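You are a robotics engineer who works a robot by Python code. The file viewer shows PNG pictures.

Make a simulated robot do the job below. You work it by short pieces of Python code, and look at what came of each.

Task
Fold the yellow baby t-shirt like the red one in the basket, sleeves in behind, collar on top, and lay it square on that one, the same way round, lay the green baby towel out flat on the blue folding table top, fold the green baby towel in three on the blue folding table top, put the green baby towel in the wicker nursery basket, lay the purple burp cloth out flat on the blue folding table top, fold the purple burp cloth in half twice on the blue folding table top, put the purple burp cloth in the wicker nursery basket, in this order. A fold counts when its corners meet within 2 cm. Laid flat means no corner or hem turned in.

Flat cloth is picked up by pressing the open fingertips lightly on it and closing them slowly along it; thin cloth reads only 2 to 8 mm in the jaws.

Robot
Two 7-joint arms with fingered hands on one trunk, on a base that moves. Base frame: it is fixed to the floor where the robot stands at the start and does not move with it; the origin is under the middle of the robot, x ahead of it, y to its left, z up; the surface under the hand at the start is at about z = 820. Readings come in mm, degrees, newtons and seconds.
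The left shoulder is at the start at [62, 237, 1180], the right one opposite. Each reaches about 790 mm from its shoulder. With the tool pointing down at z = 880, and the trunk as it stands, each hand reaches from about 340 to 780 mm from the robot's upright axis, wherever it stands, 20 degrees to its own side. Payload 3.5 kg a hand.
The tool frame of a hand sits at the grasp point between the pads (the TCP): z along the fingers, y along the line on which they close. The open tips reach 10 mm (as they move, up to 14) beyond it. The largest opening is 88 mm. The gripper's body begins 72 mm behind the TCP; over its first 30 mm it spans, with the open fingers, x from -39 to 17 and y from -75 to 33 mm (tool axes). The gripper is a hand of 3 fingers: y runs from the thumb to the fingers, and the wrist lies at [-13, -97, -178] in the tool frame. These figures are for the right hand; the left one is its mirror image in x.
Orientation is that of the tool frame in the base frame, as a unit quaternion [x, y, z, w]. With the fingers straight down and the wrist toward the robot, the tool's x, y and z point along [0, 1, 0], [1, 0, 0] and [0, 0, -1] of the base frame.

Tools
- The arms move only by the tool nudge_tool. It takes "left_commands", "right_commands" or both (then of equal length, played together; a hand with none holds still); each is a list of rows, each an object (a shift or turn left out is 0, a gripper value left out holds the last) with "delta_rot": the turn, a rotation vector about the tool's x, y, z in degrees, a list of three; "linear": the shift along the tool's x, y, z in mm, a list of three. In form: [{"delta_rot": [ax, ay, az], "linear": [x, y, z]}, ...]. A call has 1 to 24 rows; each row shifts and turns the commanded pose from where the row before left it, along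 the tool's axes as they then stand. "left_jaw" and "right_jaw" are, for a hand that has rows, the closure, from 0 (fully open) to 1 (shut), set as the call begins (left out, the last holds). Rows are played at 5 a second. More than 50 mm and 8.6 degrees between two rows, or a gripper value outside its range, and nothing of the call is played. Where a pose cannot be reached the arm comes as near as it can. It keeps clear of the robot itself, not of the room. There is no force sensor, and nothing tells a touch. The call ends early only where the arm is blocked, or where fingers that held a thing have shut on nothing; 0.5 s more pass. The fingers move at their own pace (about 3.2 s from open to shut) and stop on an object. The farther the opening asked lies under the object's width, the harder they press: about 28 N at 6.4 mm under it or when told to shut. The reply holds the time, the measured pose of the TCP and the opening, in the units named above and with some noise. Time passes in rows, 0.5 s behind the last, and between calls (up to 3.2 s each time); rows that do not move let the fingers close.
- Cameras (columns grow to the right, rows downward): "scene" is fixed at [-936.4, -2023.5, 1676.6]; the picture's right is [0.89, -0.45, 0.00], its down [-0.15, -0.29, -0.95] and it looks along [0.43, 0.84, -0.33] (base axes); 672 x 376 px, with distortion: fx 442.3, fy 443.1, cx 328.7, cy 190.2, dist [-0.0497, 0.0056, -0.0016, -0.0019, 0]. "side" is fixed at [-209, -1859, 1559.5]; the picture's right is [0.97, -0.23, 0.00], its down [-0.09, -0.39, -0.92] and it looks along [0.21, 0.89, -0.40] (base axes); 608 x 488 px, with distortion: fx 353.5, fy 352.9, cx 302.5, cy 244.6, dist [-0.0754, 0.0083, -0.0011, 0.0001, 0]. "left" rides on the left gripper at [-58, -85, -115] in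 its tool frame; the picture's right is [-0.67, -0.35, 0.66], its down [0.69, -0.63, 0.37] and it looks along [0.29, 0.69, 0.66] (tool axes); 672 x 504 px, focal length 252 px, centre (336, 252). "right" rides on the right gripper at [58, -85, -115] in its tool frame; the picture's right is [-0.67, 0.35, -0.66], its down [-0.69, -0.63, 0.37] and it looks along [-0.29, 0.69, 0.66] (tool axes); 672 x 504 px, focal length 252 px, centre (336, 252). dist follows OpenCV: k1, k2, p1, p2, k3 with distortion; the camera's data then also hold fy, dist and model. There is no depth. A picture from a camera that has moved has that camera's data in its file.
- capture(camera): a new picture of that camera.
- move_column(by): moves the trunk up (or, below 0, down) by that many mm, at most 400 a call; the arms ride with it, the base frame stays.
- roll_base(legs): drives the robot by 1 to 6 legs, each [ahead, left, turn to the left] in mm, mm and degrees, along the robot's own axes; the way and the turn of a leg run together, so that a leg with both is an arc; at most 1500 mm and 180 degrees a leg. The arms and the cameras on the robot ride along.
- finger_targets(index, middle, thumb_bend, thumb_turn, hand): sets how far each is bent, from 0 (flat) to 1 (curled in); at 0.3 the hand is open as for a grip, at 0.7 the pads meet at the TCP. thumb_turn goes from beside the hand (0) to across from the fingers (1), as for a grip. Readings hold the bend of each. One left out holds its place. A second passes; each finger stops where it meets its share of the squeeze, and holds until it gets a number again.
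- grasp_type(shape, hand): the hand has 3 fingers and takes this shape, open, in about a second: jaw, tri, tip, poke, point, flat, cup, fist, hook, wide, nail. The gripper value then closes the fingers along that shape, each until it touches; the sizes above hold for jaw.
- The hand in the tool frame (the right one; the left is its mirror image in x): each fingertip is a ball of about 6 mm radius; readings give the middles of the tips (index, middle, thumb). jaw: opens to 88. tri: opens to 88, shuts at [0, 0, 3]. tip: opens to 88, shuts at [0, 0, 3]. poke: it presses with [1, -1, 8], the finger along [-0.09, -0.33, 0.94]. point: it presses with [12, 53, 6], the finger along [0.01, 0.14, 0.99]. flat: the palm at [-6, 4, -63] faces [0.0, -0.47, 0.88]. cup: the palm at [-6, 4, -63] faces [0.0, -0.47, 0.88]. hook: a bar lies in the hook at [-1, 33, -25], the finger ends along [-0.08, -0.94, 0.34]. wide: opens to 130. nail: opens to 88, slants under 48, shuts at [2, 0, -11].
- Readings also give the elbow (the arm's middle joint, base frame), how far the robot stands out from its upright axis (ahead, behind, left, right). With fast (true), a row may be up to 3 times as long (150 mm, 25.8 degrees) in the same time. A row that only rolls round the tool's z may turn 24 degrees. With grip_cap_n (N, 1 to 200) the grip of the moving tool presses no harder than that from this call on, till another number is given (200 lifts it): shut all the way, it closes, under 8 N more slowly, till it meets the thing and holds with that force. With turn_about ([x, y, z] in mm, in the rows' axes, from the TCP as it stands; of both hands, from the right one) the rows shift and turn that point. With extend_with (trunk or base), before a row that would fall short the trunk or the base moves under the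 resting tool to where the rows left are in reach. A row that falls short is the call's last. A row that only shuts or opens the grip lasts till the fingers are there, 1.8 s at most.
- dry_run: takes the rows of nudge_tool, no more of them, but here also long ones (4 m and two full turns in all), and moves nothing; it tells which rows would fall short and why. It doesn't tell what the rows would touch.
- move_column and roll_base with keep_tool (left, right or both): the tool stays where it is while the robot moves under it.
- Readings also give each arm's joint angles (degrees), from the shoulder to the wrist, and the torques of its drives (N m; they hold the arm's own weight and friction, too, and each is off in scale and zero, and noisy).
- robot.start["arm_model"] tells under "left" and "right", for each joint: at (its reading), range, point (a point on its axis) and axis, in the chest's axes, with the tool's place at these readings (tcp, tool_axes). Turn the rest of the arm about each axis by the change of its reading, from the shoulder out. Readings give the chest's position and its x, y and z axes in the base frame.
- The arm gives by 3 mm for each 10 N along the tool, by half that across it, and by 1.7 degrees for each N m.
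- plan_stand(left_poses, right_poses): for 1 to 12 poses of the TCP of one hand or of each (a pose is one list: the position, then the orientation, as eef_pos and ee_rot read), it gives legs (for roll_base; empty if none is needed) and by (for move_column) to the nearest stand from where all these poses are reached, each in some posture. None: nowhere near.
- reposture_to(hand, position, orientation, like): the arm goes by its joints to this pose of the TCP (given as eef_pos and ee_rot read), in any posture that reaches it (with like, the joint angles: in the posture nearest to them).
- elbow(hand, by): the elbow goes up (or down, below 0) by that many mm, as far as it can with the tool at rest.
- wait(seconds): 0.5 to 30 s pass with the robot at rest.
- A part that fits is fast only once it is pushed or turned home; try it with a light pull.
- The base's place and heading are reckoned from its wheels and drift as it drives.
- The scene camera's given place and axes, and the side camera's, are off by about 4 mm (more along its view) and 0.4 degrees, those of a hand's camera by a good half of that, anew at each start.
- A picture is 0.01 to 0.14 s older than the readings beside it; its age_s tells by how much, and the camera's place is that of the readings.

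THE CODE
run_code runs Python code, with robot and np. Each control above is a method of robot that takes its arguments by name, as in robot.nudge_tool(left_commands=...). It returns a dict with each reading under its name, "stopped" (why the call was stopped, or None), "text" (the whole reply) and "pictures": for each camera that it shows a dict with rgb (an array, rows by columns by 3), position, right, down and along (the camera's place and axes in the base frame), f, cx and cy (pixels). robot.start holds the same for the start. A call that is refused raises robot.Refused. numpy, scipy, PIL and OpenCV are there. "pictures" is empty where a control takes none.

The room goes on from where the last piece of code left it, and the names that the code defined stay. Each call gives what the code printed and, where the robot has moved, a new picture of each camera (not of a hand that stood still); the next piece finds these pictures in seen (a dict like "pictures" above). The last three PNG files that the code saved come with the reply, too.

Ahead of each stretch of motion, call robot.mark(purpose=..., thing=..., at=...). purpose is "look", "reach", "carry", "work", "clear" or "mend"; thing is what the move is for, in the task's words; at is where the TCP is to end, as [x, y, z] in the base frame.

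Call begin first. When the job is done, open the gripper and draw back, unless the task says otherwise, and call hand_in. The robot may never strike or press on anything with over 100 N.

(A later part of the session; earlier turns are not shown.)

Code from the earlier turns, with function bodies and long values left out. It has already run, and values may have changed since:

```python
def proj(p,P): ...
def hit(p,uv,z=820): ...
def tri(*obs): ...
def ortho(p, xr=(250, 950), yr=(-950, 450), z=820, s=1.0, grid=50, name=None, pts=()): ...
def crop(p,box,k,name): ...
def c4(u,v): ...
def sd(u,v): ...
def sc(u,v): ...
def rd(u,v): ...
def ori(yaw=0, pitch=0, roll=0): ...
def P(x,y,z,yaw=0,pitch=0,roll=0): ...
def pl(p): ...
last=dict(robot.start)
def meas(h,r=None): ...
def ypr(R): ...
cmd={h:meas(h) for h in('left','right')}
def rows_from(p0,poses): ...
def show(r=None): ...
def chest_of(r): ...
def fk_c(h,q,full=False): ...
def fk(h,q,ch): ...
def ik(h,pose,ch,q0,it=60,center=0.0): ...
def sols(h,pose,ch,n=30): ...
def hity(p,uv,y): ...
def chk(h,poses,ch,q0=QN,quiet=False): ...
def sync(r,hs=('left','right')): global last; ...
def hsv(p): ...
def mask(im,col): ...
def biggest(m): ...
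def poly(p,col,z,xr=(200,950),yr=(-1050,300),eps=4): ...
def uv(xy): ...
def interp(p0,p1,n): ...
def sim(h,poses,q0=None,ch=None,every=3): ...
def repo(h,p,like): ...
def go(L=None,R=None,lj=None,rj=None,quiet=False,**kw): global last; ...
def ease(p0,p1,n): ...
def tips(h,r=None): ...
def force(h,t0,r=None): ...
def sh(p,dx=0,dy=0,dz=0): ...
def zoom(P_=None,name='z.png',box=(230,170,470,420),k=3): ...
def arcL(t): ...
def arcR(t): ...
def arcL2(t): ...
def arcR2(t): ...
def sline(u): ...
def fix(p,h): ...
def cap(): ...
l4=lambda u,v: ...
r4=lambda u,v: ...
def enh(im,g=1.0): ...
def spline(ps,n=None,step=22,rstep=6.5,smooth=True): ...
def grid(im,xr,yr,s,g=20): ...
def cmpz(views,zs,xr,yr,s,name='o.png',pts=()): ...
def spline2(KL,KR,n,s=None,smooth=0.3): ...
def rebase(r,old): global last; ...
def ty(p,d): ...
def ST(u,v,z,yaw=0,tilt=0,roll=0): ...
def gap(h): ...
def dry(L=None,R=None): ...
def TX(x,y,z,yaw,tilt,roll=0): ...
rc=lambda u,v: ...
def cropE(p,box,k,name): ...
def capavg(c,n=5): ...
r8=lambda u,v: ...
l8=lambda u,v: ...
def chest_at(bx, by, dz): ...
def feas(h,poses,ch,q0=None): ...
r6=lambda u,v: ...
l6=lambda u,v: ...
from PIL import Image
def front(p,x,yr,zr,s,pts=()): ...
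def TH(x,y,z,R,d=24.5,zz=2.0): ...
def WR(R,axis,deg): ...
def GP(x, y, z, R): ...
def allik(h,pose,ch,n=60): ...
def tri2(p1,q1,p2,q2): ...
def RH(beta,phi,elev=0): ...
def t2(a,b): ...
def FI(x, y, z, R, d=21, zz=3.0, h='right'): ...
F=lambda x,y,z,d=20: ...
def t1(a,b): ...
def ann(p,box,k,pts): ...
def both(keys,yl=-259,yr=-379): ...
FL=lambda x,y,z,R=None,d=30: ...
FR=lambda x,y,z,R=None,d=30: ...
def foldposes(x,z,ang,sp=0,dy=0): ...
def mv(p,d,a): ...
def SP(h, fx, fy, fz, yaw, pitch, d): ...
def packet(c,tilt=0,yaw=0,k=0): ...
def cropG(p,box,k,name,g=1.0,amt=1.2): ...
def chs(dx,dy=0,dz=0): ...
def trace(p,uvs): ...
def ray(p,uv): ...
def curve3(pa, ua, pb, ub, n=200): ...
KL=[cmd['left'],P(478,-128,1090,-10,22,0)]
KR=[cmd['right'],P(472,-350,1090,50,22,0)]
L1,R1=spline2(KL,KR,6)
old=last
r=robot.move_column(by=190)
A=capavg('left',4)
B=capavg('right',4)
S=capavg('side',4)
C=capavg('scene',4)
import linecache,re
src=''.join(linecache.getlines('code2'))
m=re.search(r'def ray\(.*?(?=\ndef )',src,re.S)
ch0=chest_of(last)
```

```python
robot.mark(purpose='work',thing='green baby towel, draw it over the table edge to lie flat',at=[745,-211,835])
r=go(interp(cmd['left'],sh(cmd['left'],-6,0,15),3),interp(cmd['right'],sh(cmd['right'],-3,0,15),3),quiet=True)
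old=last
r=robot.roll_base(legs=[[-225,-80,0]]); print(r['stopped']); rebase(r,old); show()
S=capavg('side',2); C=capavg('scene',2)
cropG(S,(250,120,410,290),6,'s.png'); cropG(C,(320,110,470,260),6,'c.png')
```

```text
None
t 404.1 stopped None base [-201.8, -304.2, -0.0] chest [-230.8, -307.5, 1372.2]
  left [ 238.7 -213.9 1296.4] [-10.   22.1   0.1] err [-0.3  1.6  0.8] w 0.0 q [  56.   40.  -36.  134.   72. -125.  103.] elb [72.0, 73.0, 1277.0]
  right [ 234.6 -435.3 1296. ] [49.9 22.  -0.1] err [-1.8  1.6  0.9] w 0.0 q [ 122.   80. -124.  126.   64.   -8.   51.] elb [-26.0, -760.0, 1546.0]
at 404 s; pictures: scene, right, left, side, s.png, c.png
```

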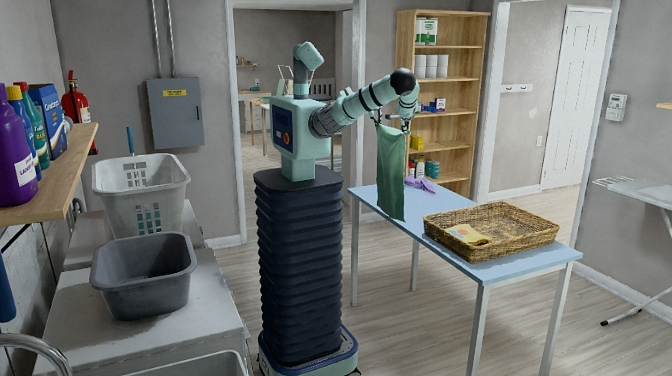

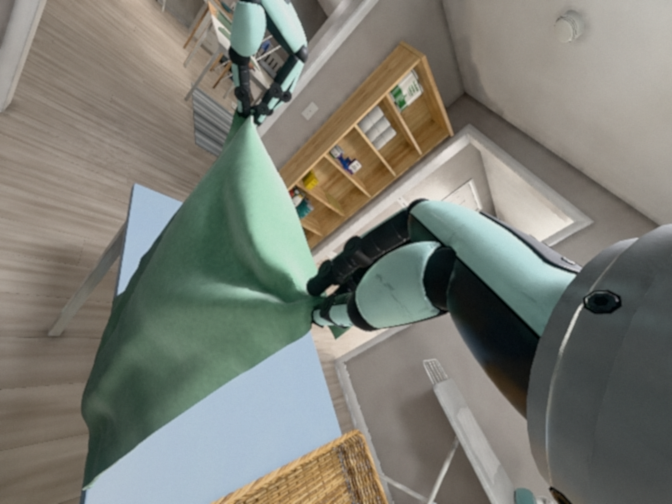

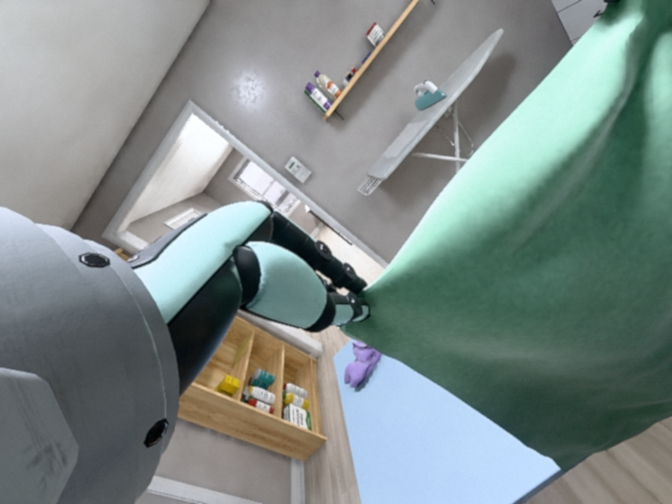

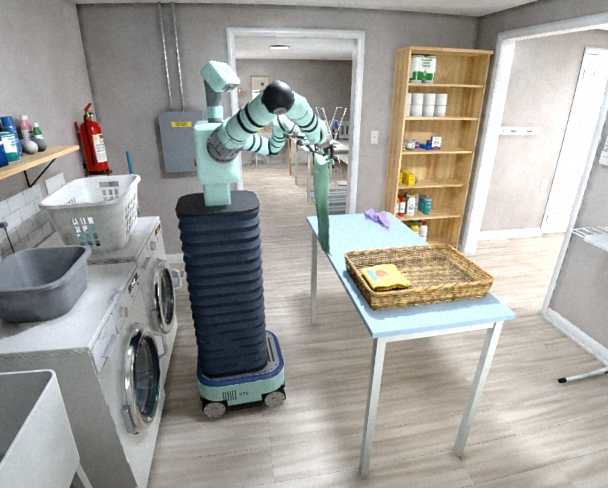

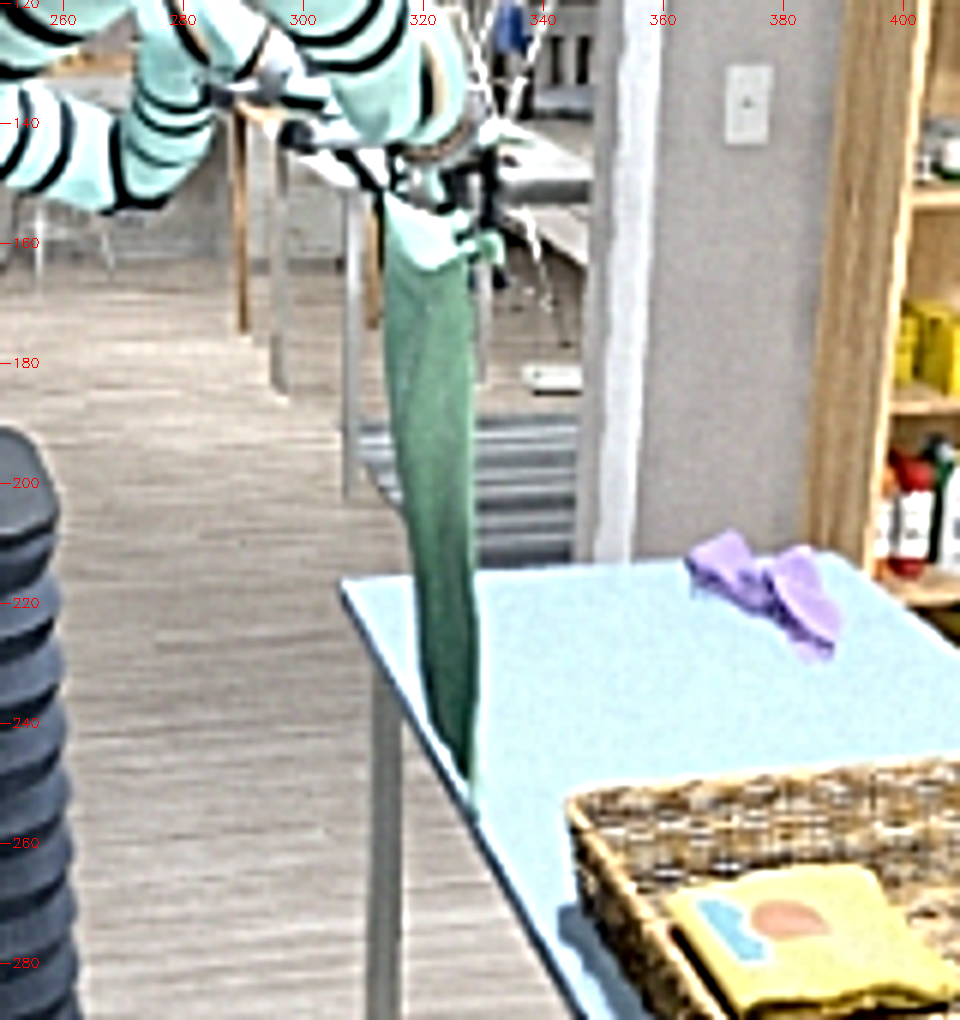

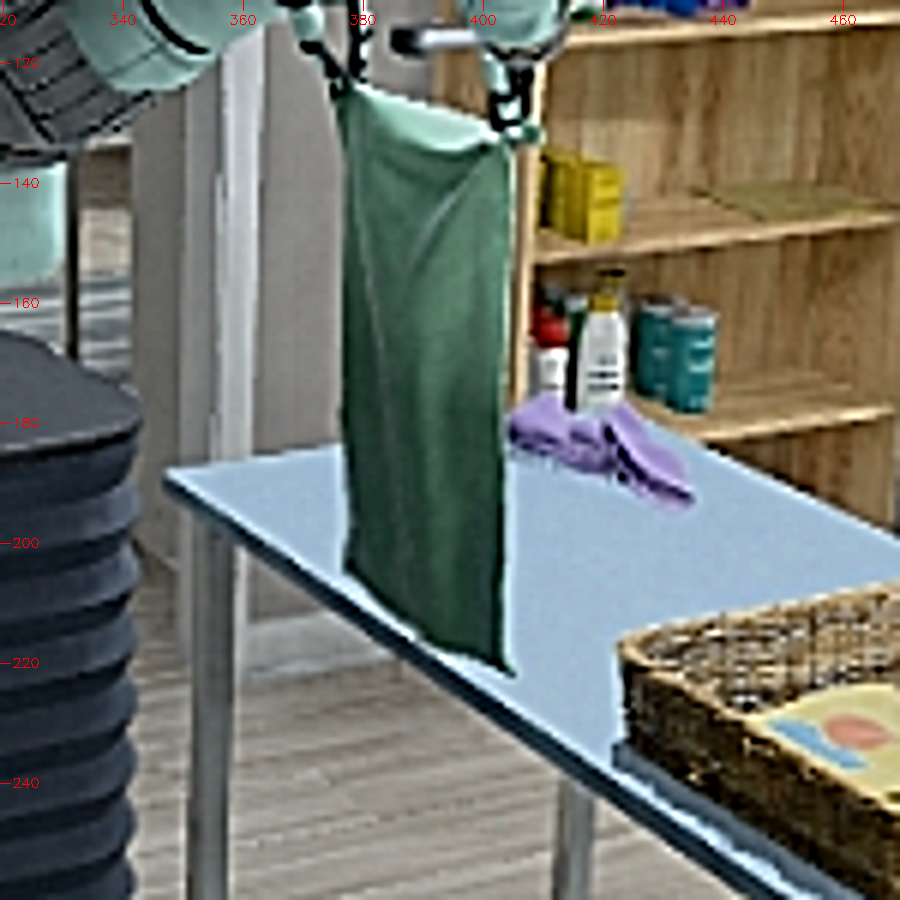

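```python
A=capavg('left',1); B=capavg('right',1); S=capavg('side',2); C=capavg('scene',2)
a=cropG(S,(280,140,380,290),6,None); c=cropG(C,(340,110,440,260),6,None)
Image.fromarray(np.hstack([a,c])).save('s.png'); Image.fromarray(np.hstack([A['rgb'],B['rgb']])).save('a.png')
print(proj(S,np.array([[238,-190,845],[236,-460,845],[280,-190,845],[275,-460,845.]])))
```

```text
[[311.6 236.5]
 [326.1 258.3]
 [319.3 235.8]
 [334.2 257.4]]
at 408 s; pictures: s.png, a.png
```

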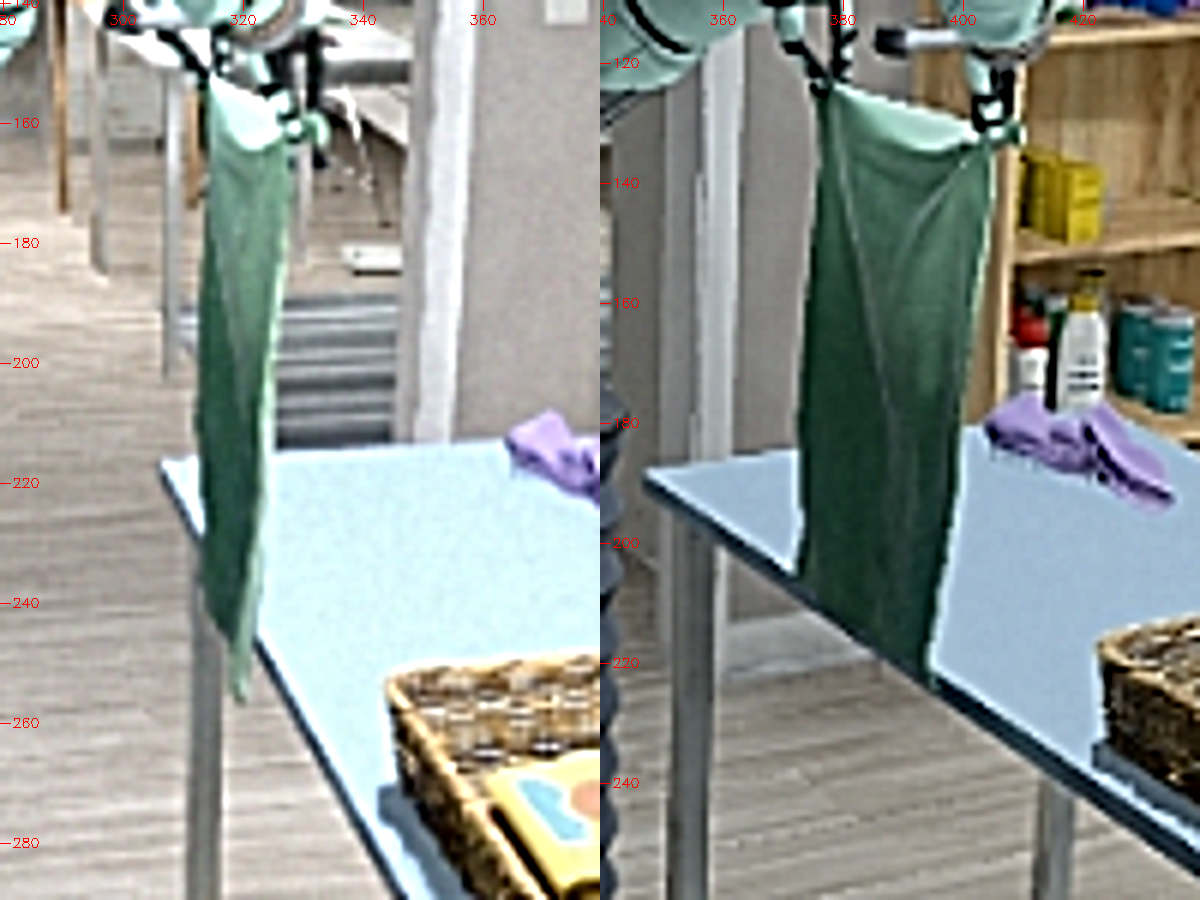

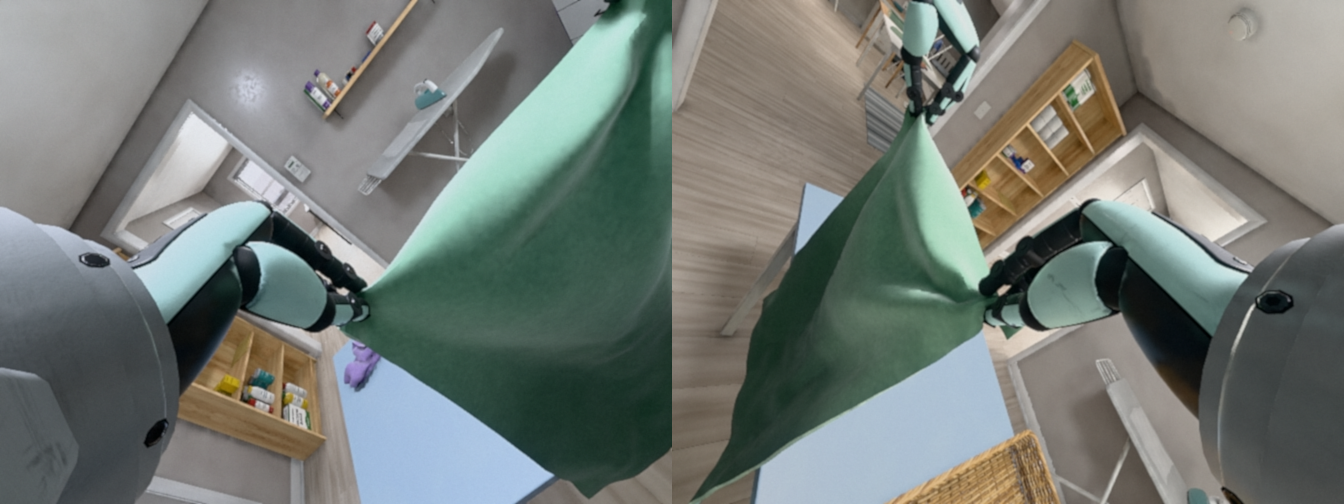

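```python
KL=[cmd['left'],P(244,-213,1235,-10,20,0),P(275,-212,1195,-9,17,0),P(325,-212,1185,-8,14,0)]
KR=[cmd['right'],P(240,-436,1235,49,20,0),P(268,-436,1195,48,17,0),P(316,-436,1185,46,14,0)]
L1,R1=spline2(KL,KR,10)
sim('left',L1,every=10); sim('right',R1,every=10)
r=go(L1,R1,quiet=True)
old=last
r=robot.move_column(by=-260); print(r['stopped']); rebase(r,old); show()
print(gap('left'),gap('right'),last['stands out'])
S=capavg('side',2); C=capavg('scene',2)
a=cropG(S,(270,180,390,330),6,None); c=cropG(C,(330,140,450,290),6,None)
Image.fromarray(np.hstack([a,c])).save('s.png')
```

```text
left [ 325. -212. 1185.] [-8. 14. -0.] q [ 51.  36. -43. 109.  53. -97.  84.] e 0 a 0 elb [  60.   59. 1245.]
   right [ 316. -436. 1185.] [46. 14.  0.] q [ 105.   61. -122.  104.   58.   -4.   55.] e 0 a 0 elb [  58. -705. 1497.]
None
t 415.9 stopped None base [-201.7, -304.1, -0.0] chest [-170.1, -306.3, 1107.3]
  left [ 326.  -209.7  926.1] [-8.  13.7 -0. ] err [ 1.9  2.7 -0.3] w 0.0 q [  48.   26.  -26.  124.   54. -121.   82.] elb [84.0, 18.0, 897.0]
  right [ 315.8 -433.5  927. ] [46. 14. -0.] err [ 1.1  2.8 -0.1] w 0.0 q [ 97.  77. -93. 121.  65. -28.  50.] elb [80.0, -768.0, 1174.0]
11.9 12.3 [560.0, 260.0, 390.0, 540.0]
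at 416 s; pictures: scene, right, left, side, s.png
```

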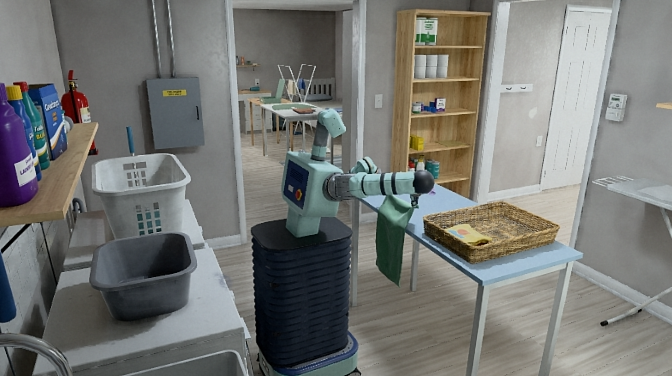

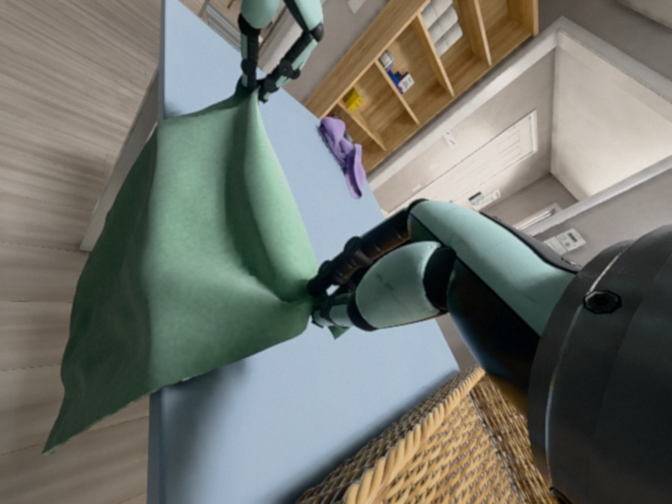

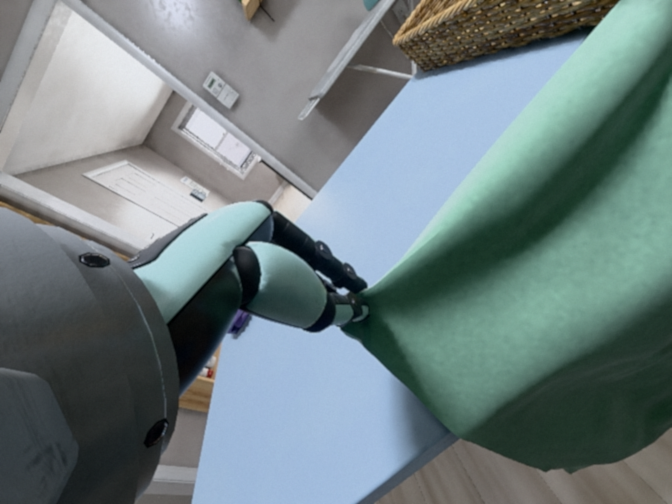

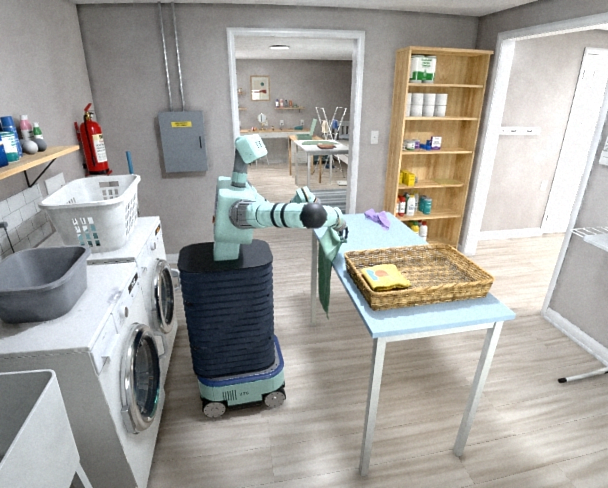

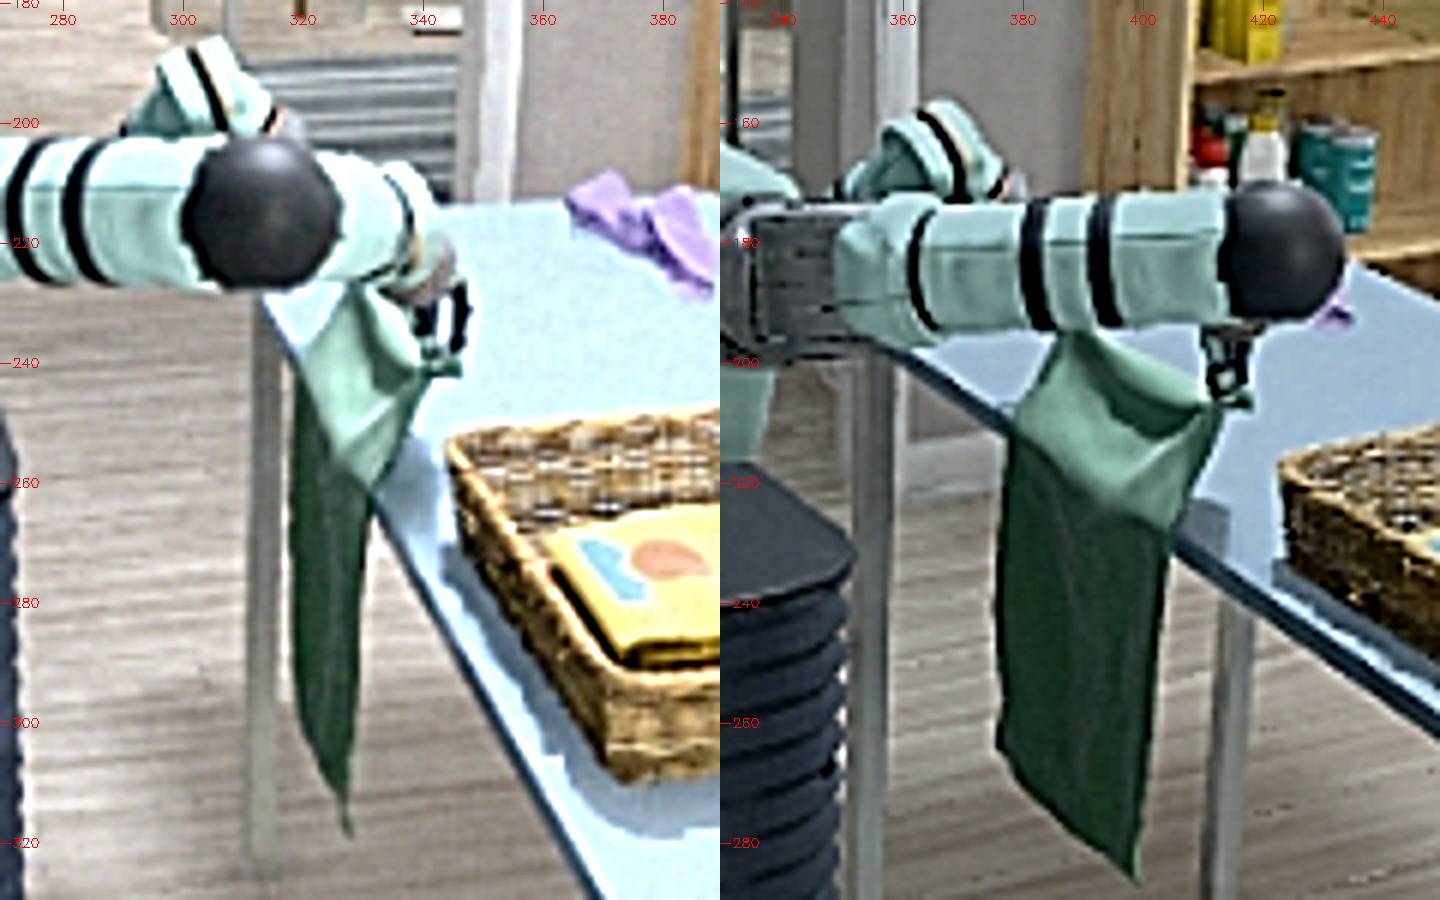

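```python
KL=[cmd['left'],P(400,-212,905,-7,7,0),P(468,-212,888,-5,2,0)]
KR=[cmd['right'],P(391,-437,905,44,8,0),P(459,-438,888,42,4,0)]
L1,R1=spline2(KL,KR,10)
sim('left',L1,every=10); sim('right',R1,every=10)
r=go(L1,R1)
if last['left_elbow'][2]>930:
    old=last
    r=robot.roll_base(legs=[[250,0,0]]); print(r['stopped']); rebase(r,old); show()
print(gap('left'),gap('right'))
S=capavg('side',4); C=capavg('scene',4)
a=cropG(S,(300,190,420,290),7,None); c=cropG(C,(360,150,480,250),7,None)
Image.fromarray(np.hstack([a,c])).save('s.png')
```

```text
left [ 468. -212.  888.] [-5.  2. -0.] q [ 66.  22. -27.  76.  53. -97.  63.] e 0 a 0 elb [150. -28. 966.]
   right [ 459. -438.  888.] [42.  4. -0.] q [ 98.  53. -96.  75. 115. -35.   5.] e 0 a 0 elb [ 160. -674. 1145.]
t 419.5 stopped None base [-201.6, -304.1, -0.0] chest [-167.8, -306.1, 1107.2]
  left [ 471.3 -208.7  885.5] [-4.8  1.9  0.1] err [ 3.3  3.3 -2.5] w 0.0 q [ 66.  22. -26.  77.  53. -98.  63.] elb [148.0, -28.0, 964.0]
  right [ 461.  -434.4  885.2] [42.   3.8  0.4] err [ 2.   3.6 -2.8] w 0.0 q [ 97.  53. -94.  76. 112. -37.   7.] elb [159.0, -676.0, 1141.0]
None
t 421.3 stopped None base [50.2, -305.6, 0.3] chest [91.3, -305.7, 1106.9]
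  left [ 727.4 -206.9  883.7] [-4.6  1.9  0.1] err [ 3.3  3.3 -2.5] w 0.0 q [ 66.  22. -26.  78.  53. -99.  63.] elb [401.0, -26.0, 963.0]
  right [ 718.1 -433.   883.2] [42.2  3.7  0.5] err [ 2.   3.6 -2.8] w 0.0 q [ 97.  53. -94.  77. 112. -36.   8.] elb [413.0, -676.0, 1141.9]
11.5 12.3
at 421 s; pictures: scene, right, left, side, s.png
```

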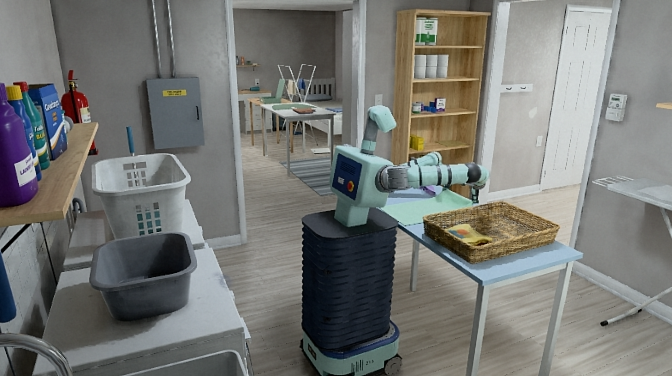

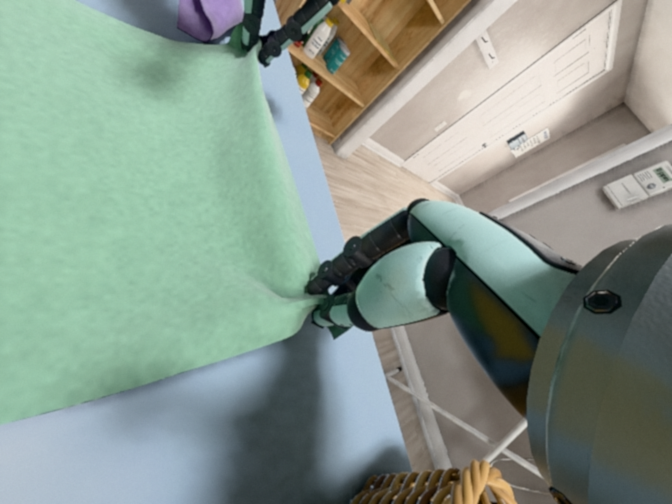

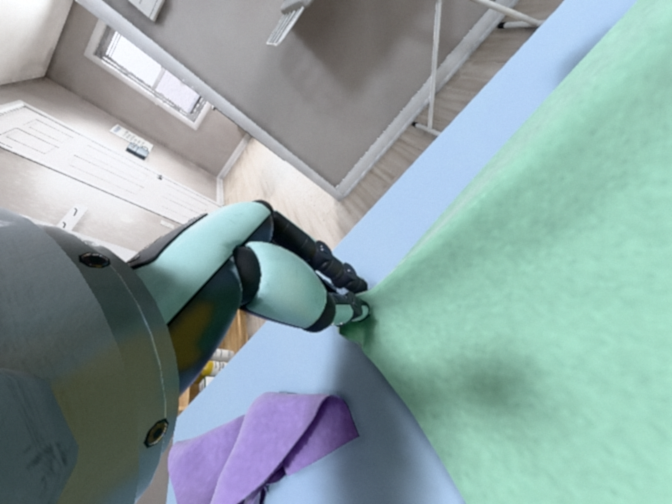

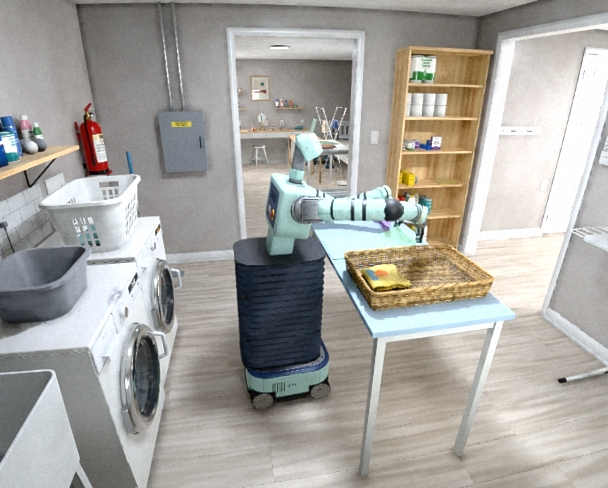

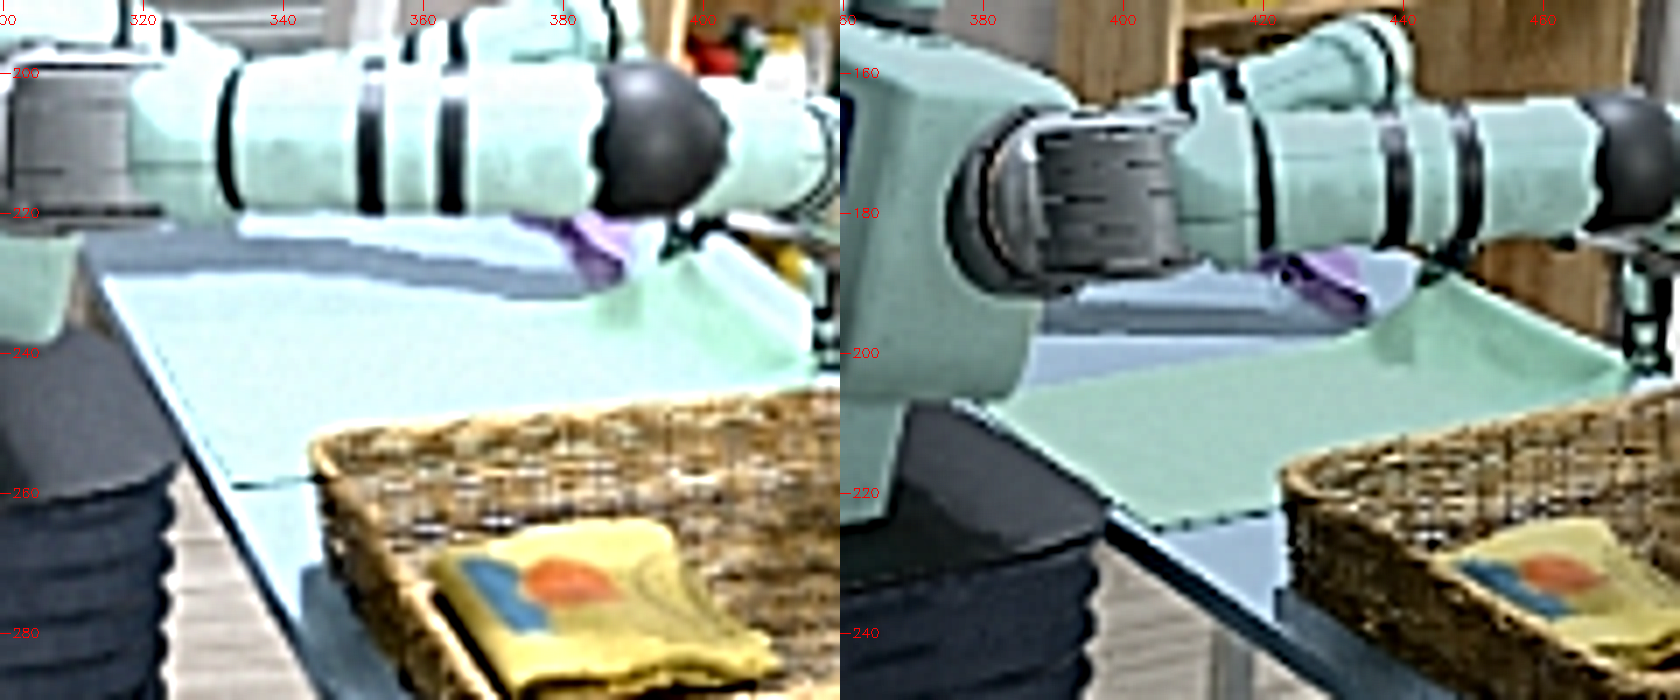

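```python
sync(last)
S=capavg('side',10); C=capavg('scene',10)
xr=(240,420); yr=(-520,-120)
ia=ortho(S,xr,yr,822,3,0); ib=ortho(C,xr,yr,822,3,0)
def sat(im,k=2.5):
    im=im.astype(np.float32); m=im.mean(2,keepdims=True); return np.clip((m-128)*0.9+110+(im-m)*k,0,255).astype(np.uint8)
Image.fromarray(np.vstack([grid(sat(ia),xr,yr,3,20),grid(sat(ib),xr,yr,3,20)])).save('o.png')
```

```text
at 422 s; pictures: o.png
```

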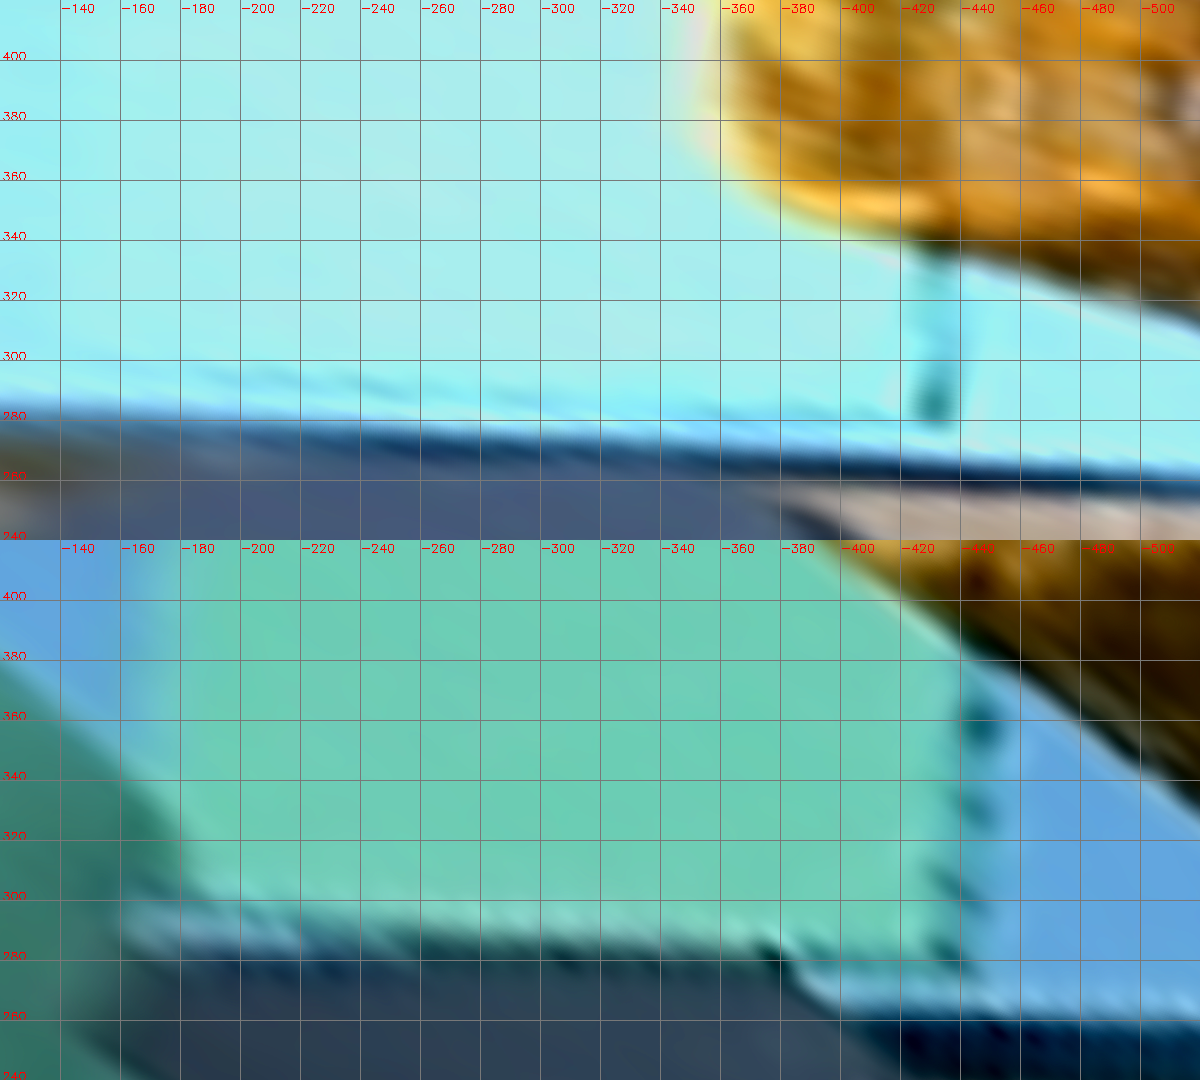

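```python
eL=P(749,-206,833.5,-4,0,0); eR=P(740,-433,833.5,62,0,0)
L1,R1=spline2([cmd['left'],P(741,-206.5,858,-4,1,0),eL],[cmd['right'],P(732,-433,858,53,2,0),eR],7)
oL=sh(ty(eL,13),0,0,-0.8); oR=sh(ty(eR,-12),0,0,-0.8)
uL=(oL[0]+np.array([-25,0,60]),ori(-12,0,0)); uR=(oR[0]+np.array([-22,4,60]),ori(38,0,0))
L2=interp(eL,oL,6)+[oL]+spline([oL,sh(oL,0,0,22),uL],7); R2=interp(eR,oR,6)+[oR]+spline([oR,sh(oR,0,0,22),uR],7)
sim('left',L1+L2,every=7); sim('right',R1+R2,every=7)
r=go(L1,R1)
robot.mark(purpose='clear',thing='green baby towel, lying flat',at=[737,-207,893])
r=go(L2,R2,lj=0.62,rj=0.62)
A=capavg('left',5); B=capavg('right',5)
xr=(620,820); yr=(-500,-140)
ia=ortho(A,xr,yr,824,3,0); ib=ortho(B,xr,yr,824,3,0)
Image.fromarray(np.vstack([grid(ia,xr,yr,3,20),grid(ib,xr,yr,3,20)])).save('o.png')
```

```text
left [ 749.  -206.   833.5] [-4. -0.  0.] q [ 67.  19. -29.  64.  48. -86.  57.] e 0 a 0 elb [411. -40. 962.]
   left [ 762.  -206.9  832.7] [-4. -0.  0.] q [ 70.  18. -29.  58.  48. -82.  54.] e 0 a 0 elb [417. -49. 973.]
   left [ 737.  -206.9  892.7] [-12.  -0.   0.] q [ 69.  22. -26.  71.  58. -95.  52.] e 0 a 0 elb [417. -27. 977.]
   right [ 740.  -433.   833.5] [62. -0.  0.] q [ 86.  38. -78.  46. 134. -59. -33.] e 0 a 0 elb [ 440. -618. 1069.]
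   right [ 734.4 -443.6  832.7] [62. -0.  0.] q [ 86.  41. -78.  49. 134. -58. -33.] e 0 a 0 elb [ 436. -632. 1071.]
   right [ 712.4 -439.6  892.7] [38. -0.  0.] q [101.  53. -97.  77. 111. -40.  17.] e 0 a 0 elb [ 422. -670. 1156.]
t 423.9 stopped None base [50.2, -305.6, 0.3] chest [85.0, -305.3, 1107.3]
  left [ 746.6 -206.2  836.7] [-4.1  0.  -0.2] err [-2.4 -0.2  3.2] w 0.0 q [ 67.  19. -28.  64.  48. -86.  56.] elb [404.0, -42.0, 966.0]
  right [ 737.7 -432.   836.7] [61.9  0.4 -0. ] err [-2.3  1.   3.2] w 0.0 q [ 86.  38. -76.  46. 133. -60. -33.] elb [433.0, -619.0, 1071.0]
t 427.1 stopped None base [50.2, -305.6, 0.3] chest [86.0, -305.6, 1106.1]
  left [ 734.4 -205.7  894.6] [-12.1   0.2   0.3] err [-2.6  1.2  1.9] w 34.0 q [ 69.  22. -25.  72.  58. -96.  52.] elb [409.0, -28.0, 977.0]
  right [ 710.  -439.   895.1] [37.9  0.4 -0.1] err [-2.4  0.6  2.4] w 34.5 q [101.  54. -96.  78. 109. -40.  18.] elb [414.0, -672.0, 1157.0]
at 427 s; pictures: scene, right, left, side, o.png
```

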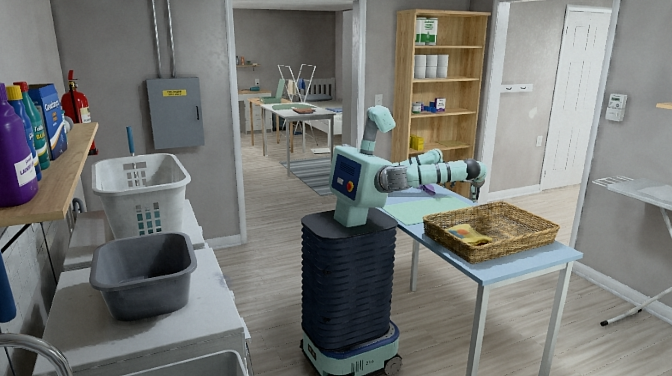

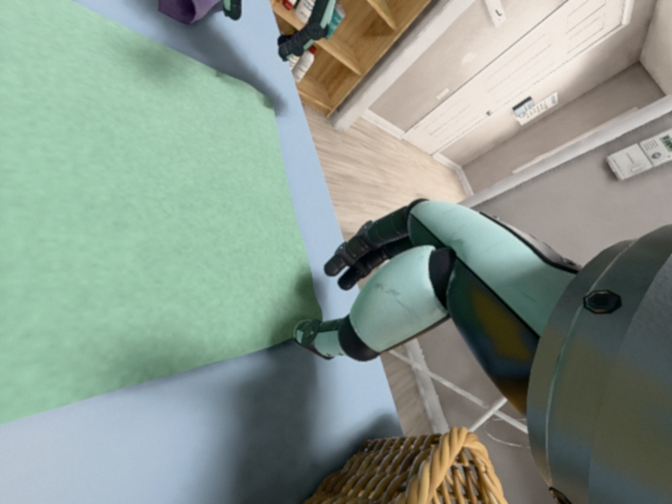

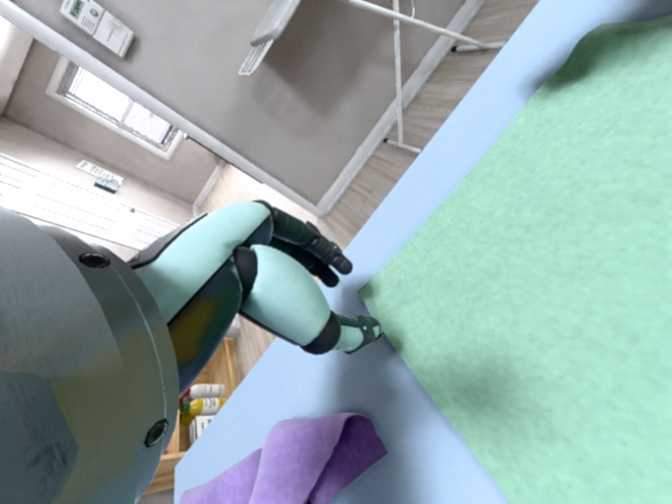

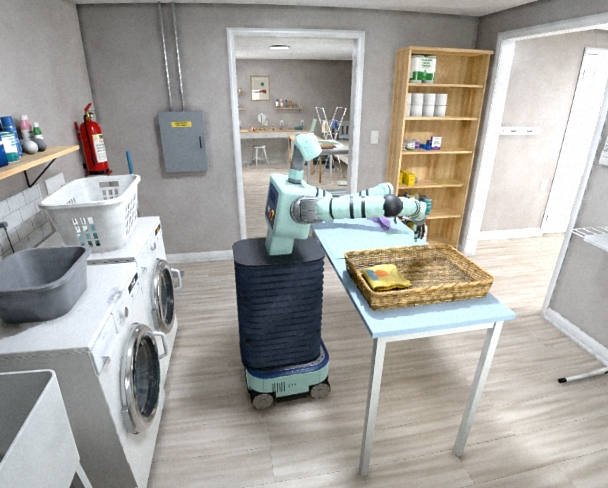

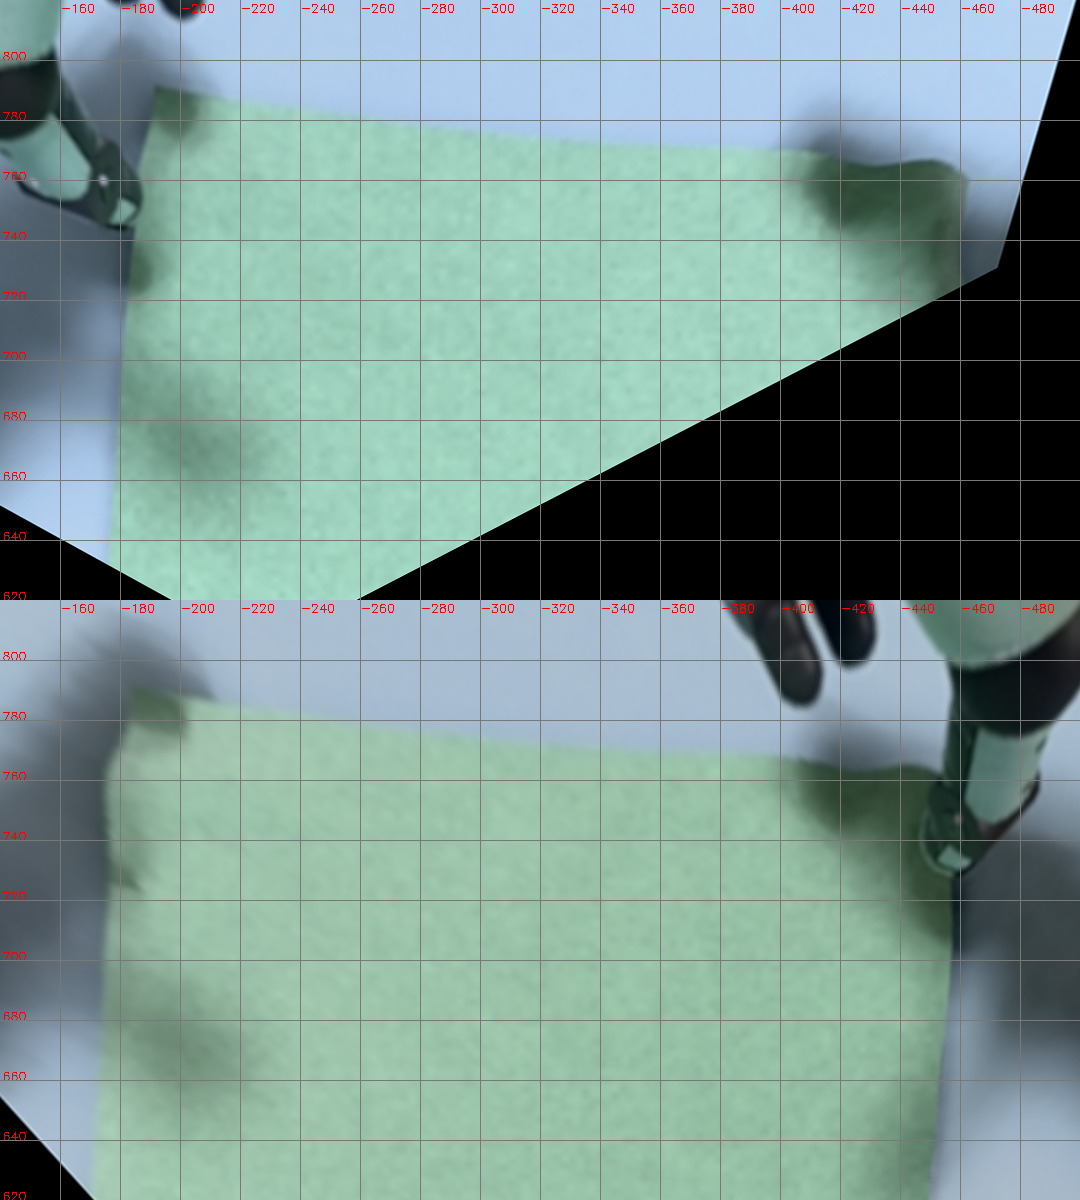

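```python
S=capavg('side',12); C=capavg('scene',12)
xr=(240,880); yr=(-520,-100)
ia=ortho(S,xr,yr,823,1.7,0); ib=ortho(C,xr,yr,823,1.7,0)
Image.fromarray(np.hstack([grid(sat(ia,3.5),xr,yr,1.7,40),grid(sat(ib),xr,yr,1.7,40)])).save('o.png')
cropG(C,(380,165,500,250),10,'c.png')
```

```text
at 427 s; pictures: o.png, c.png
```

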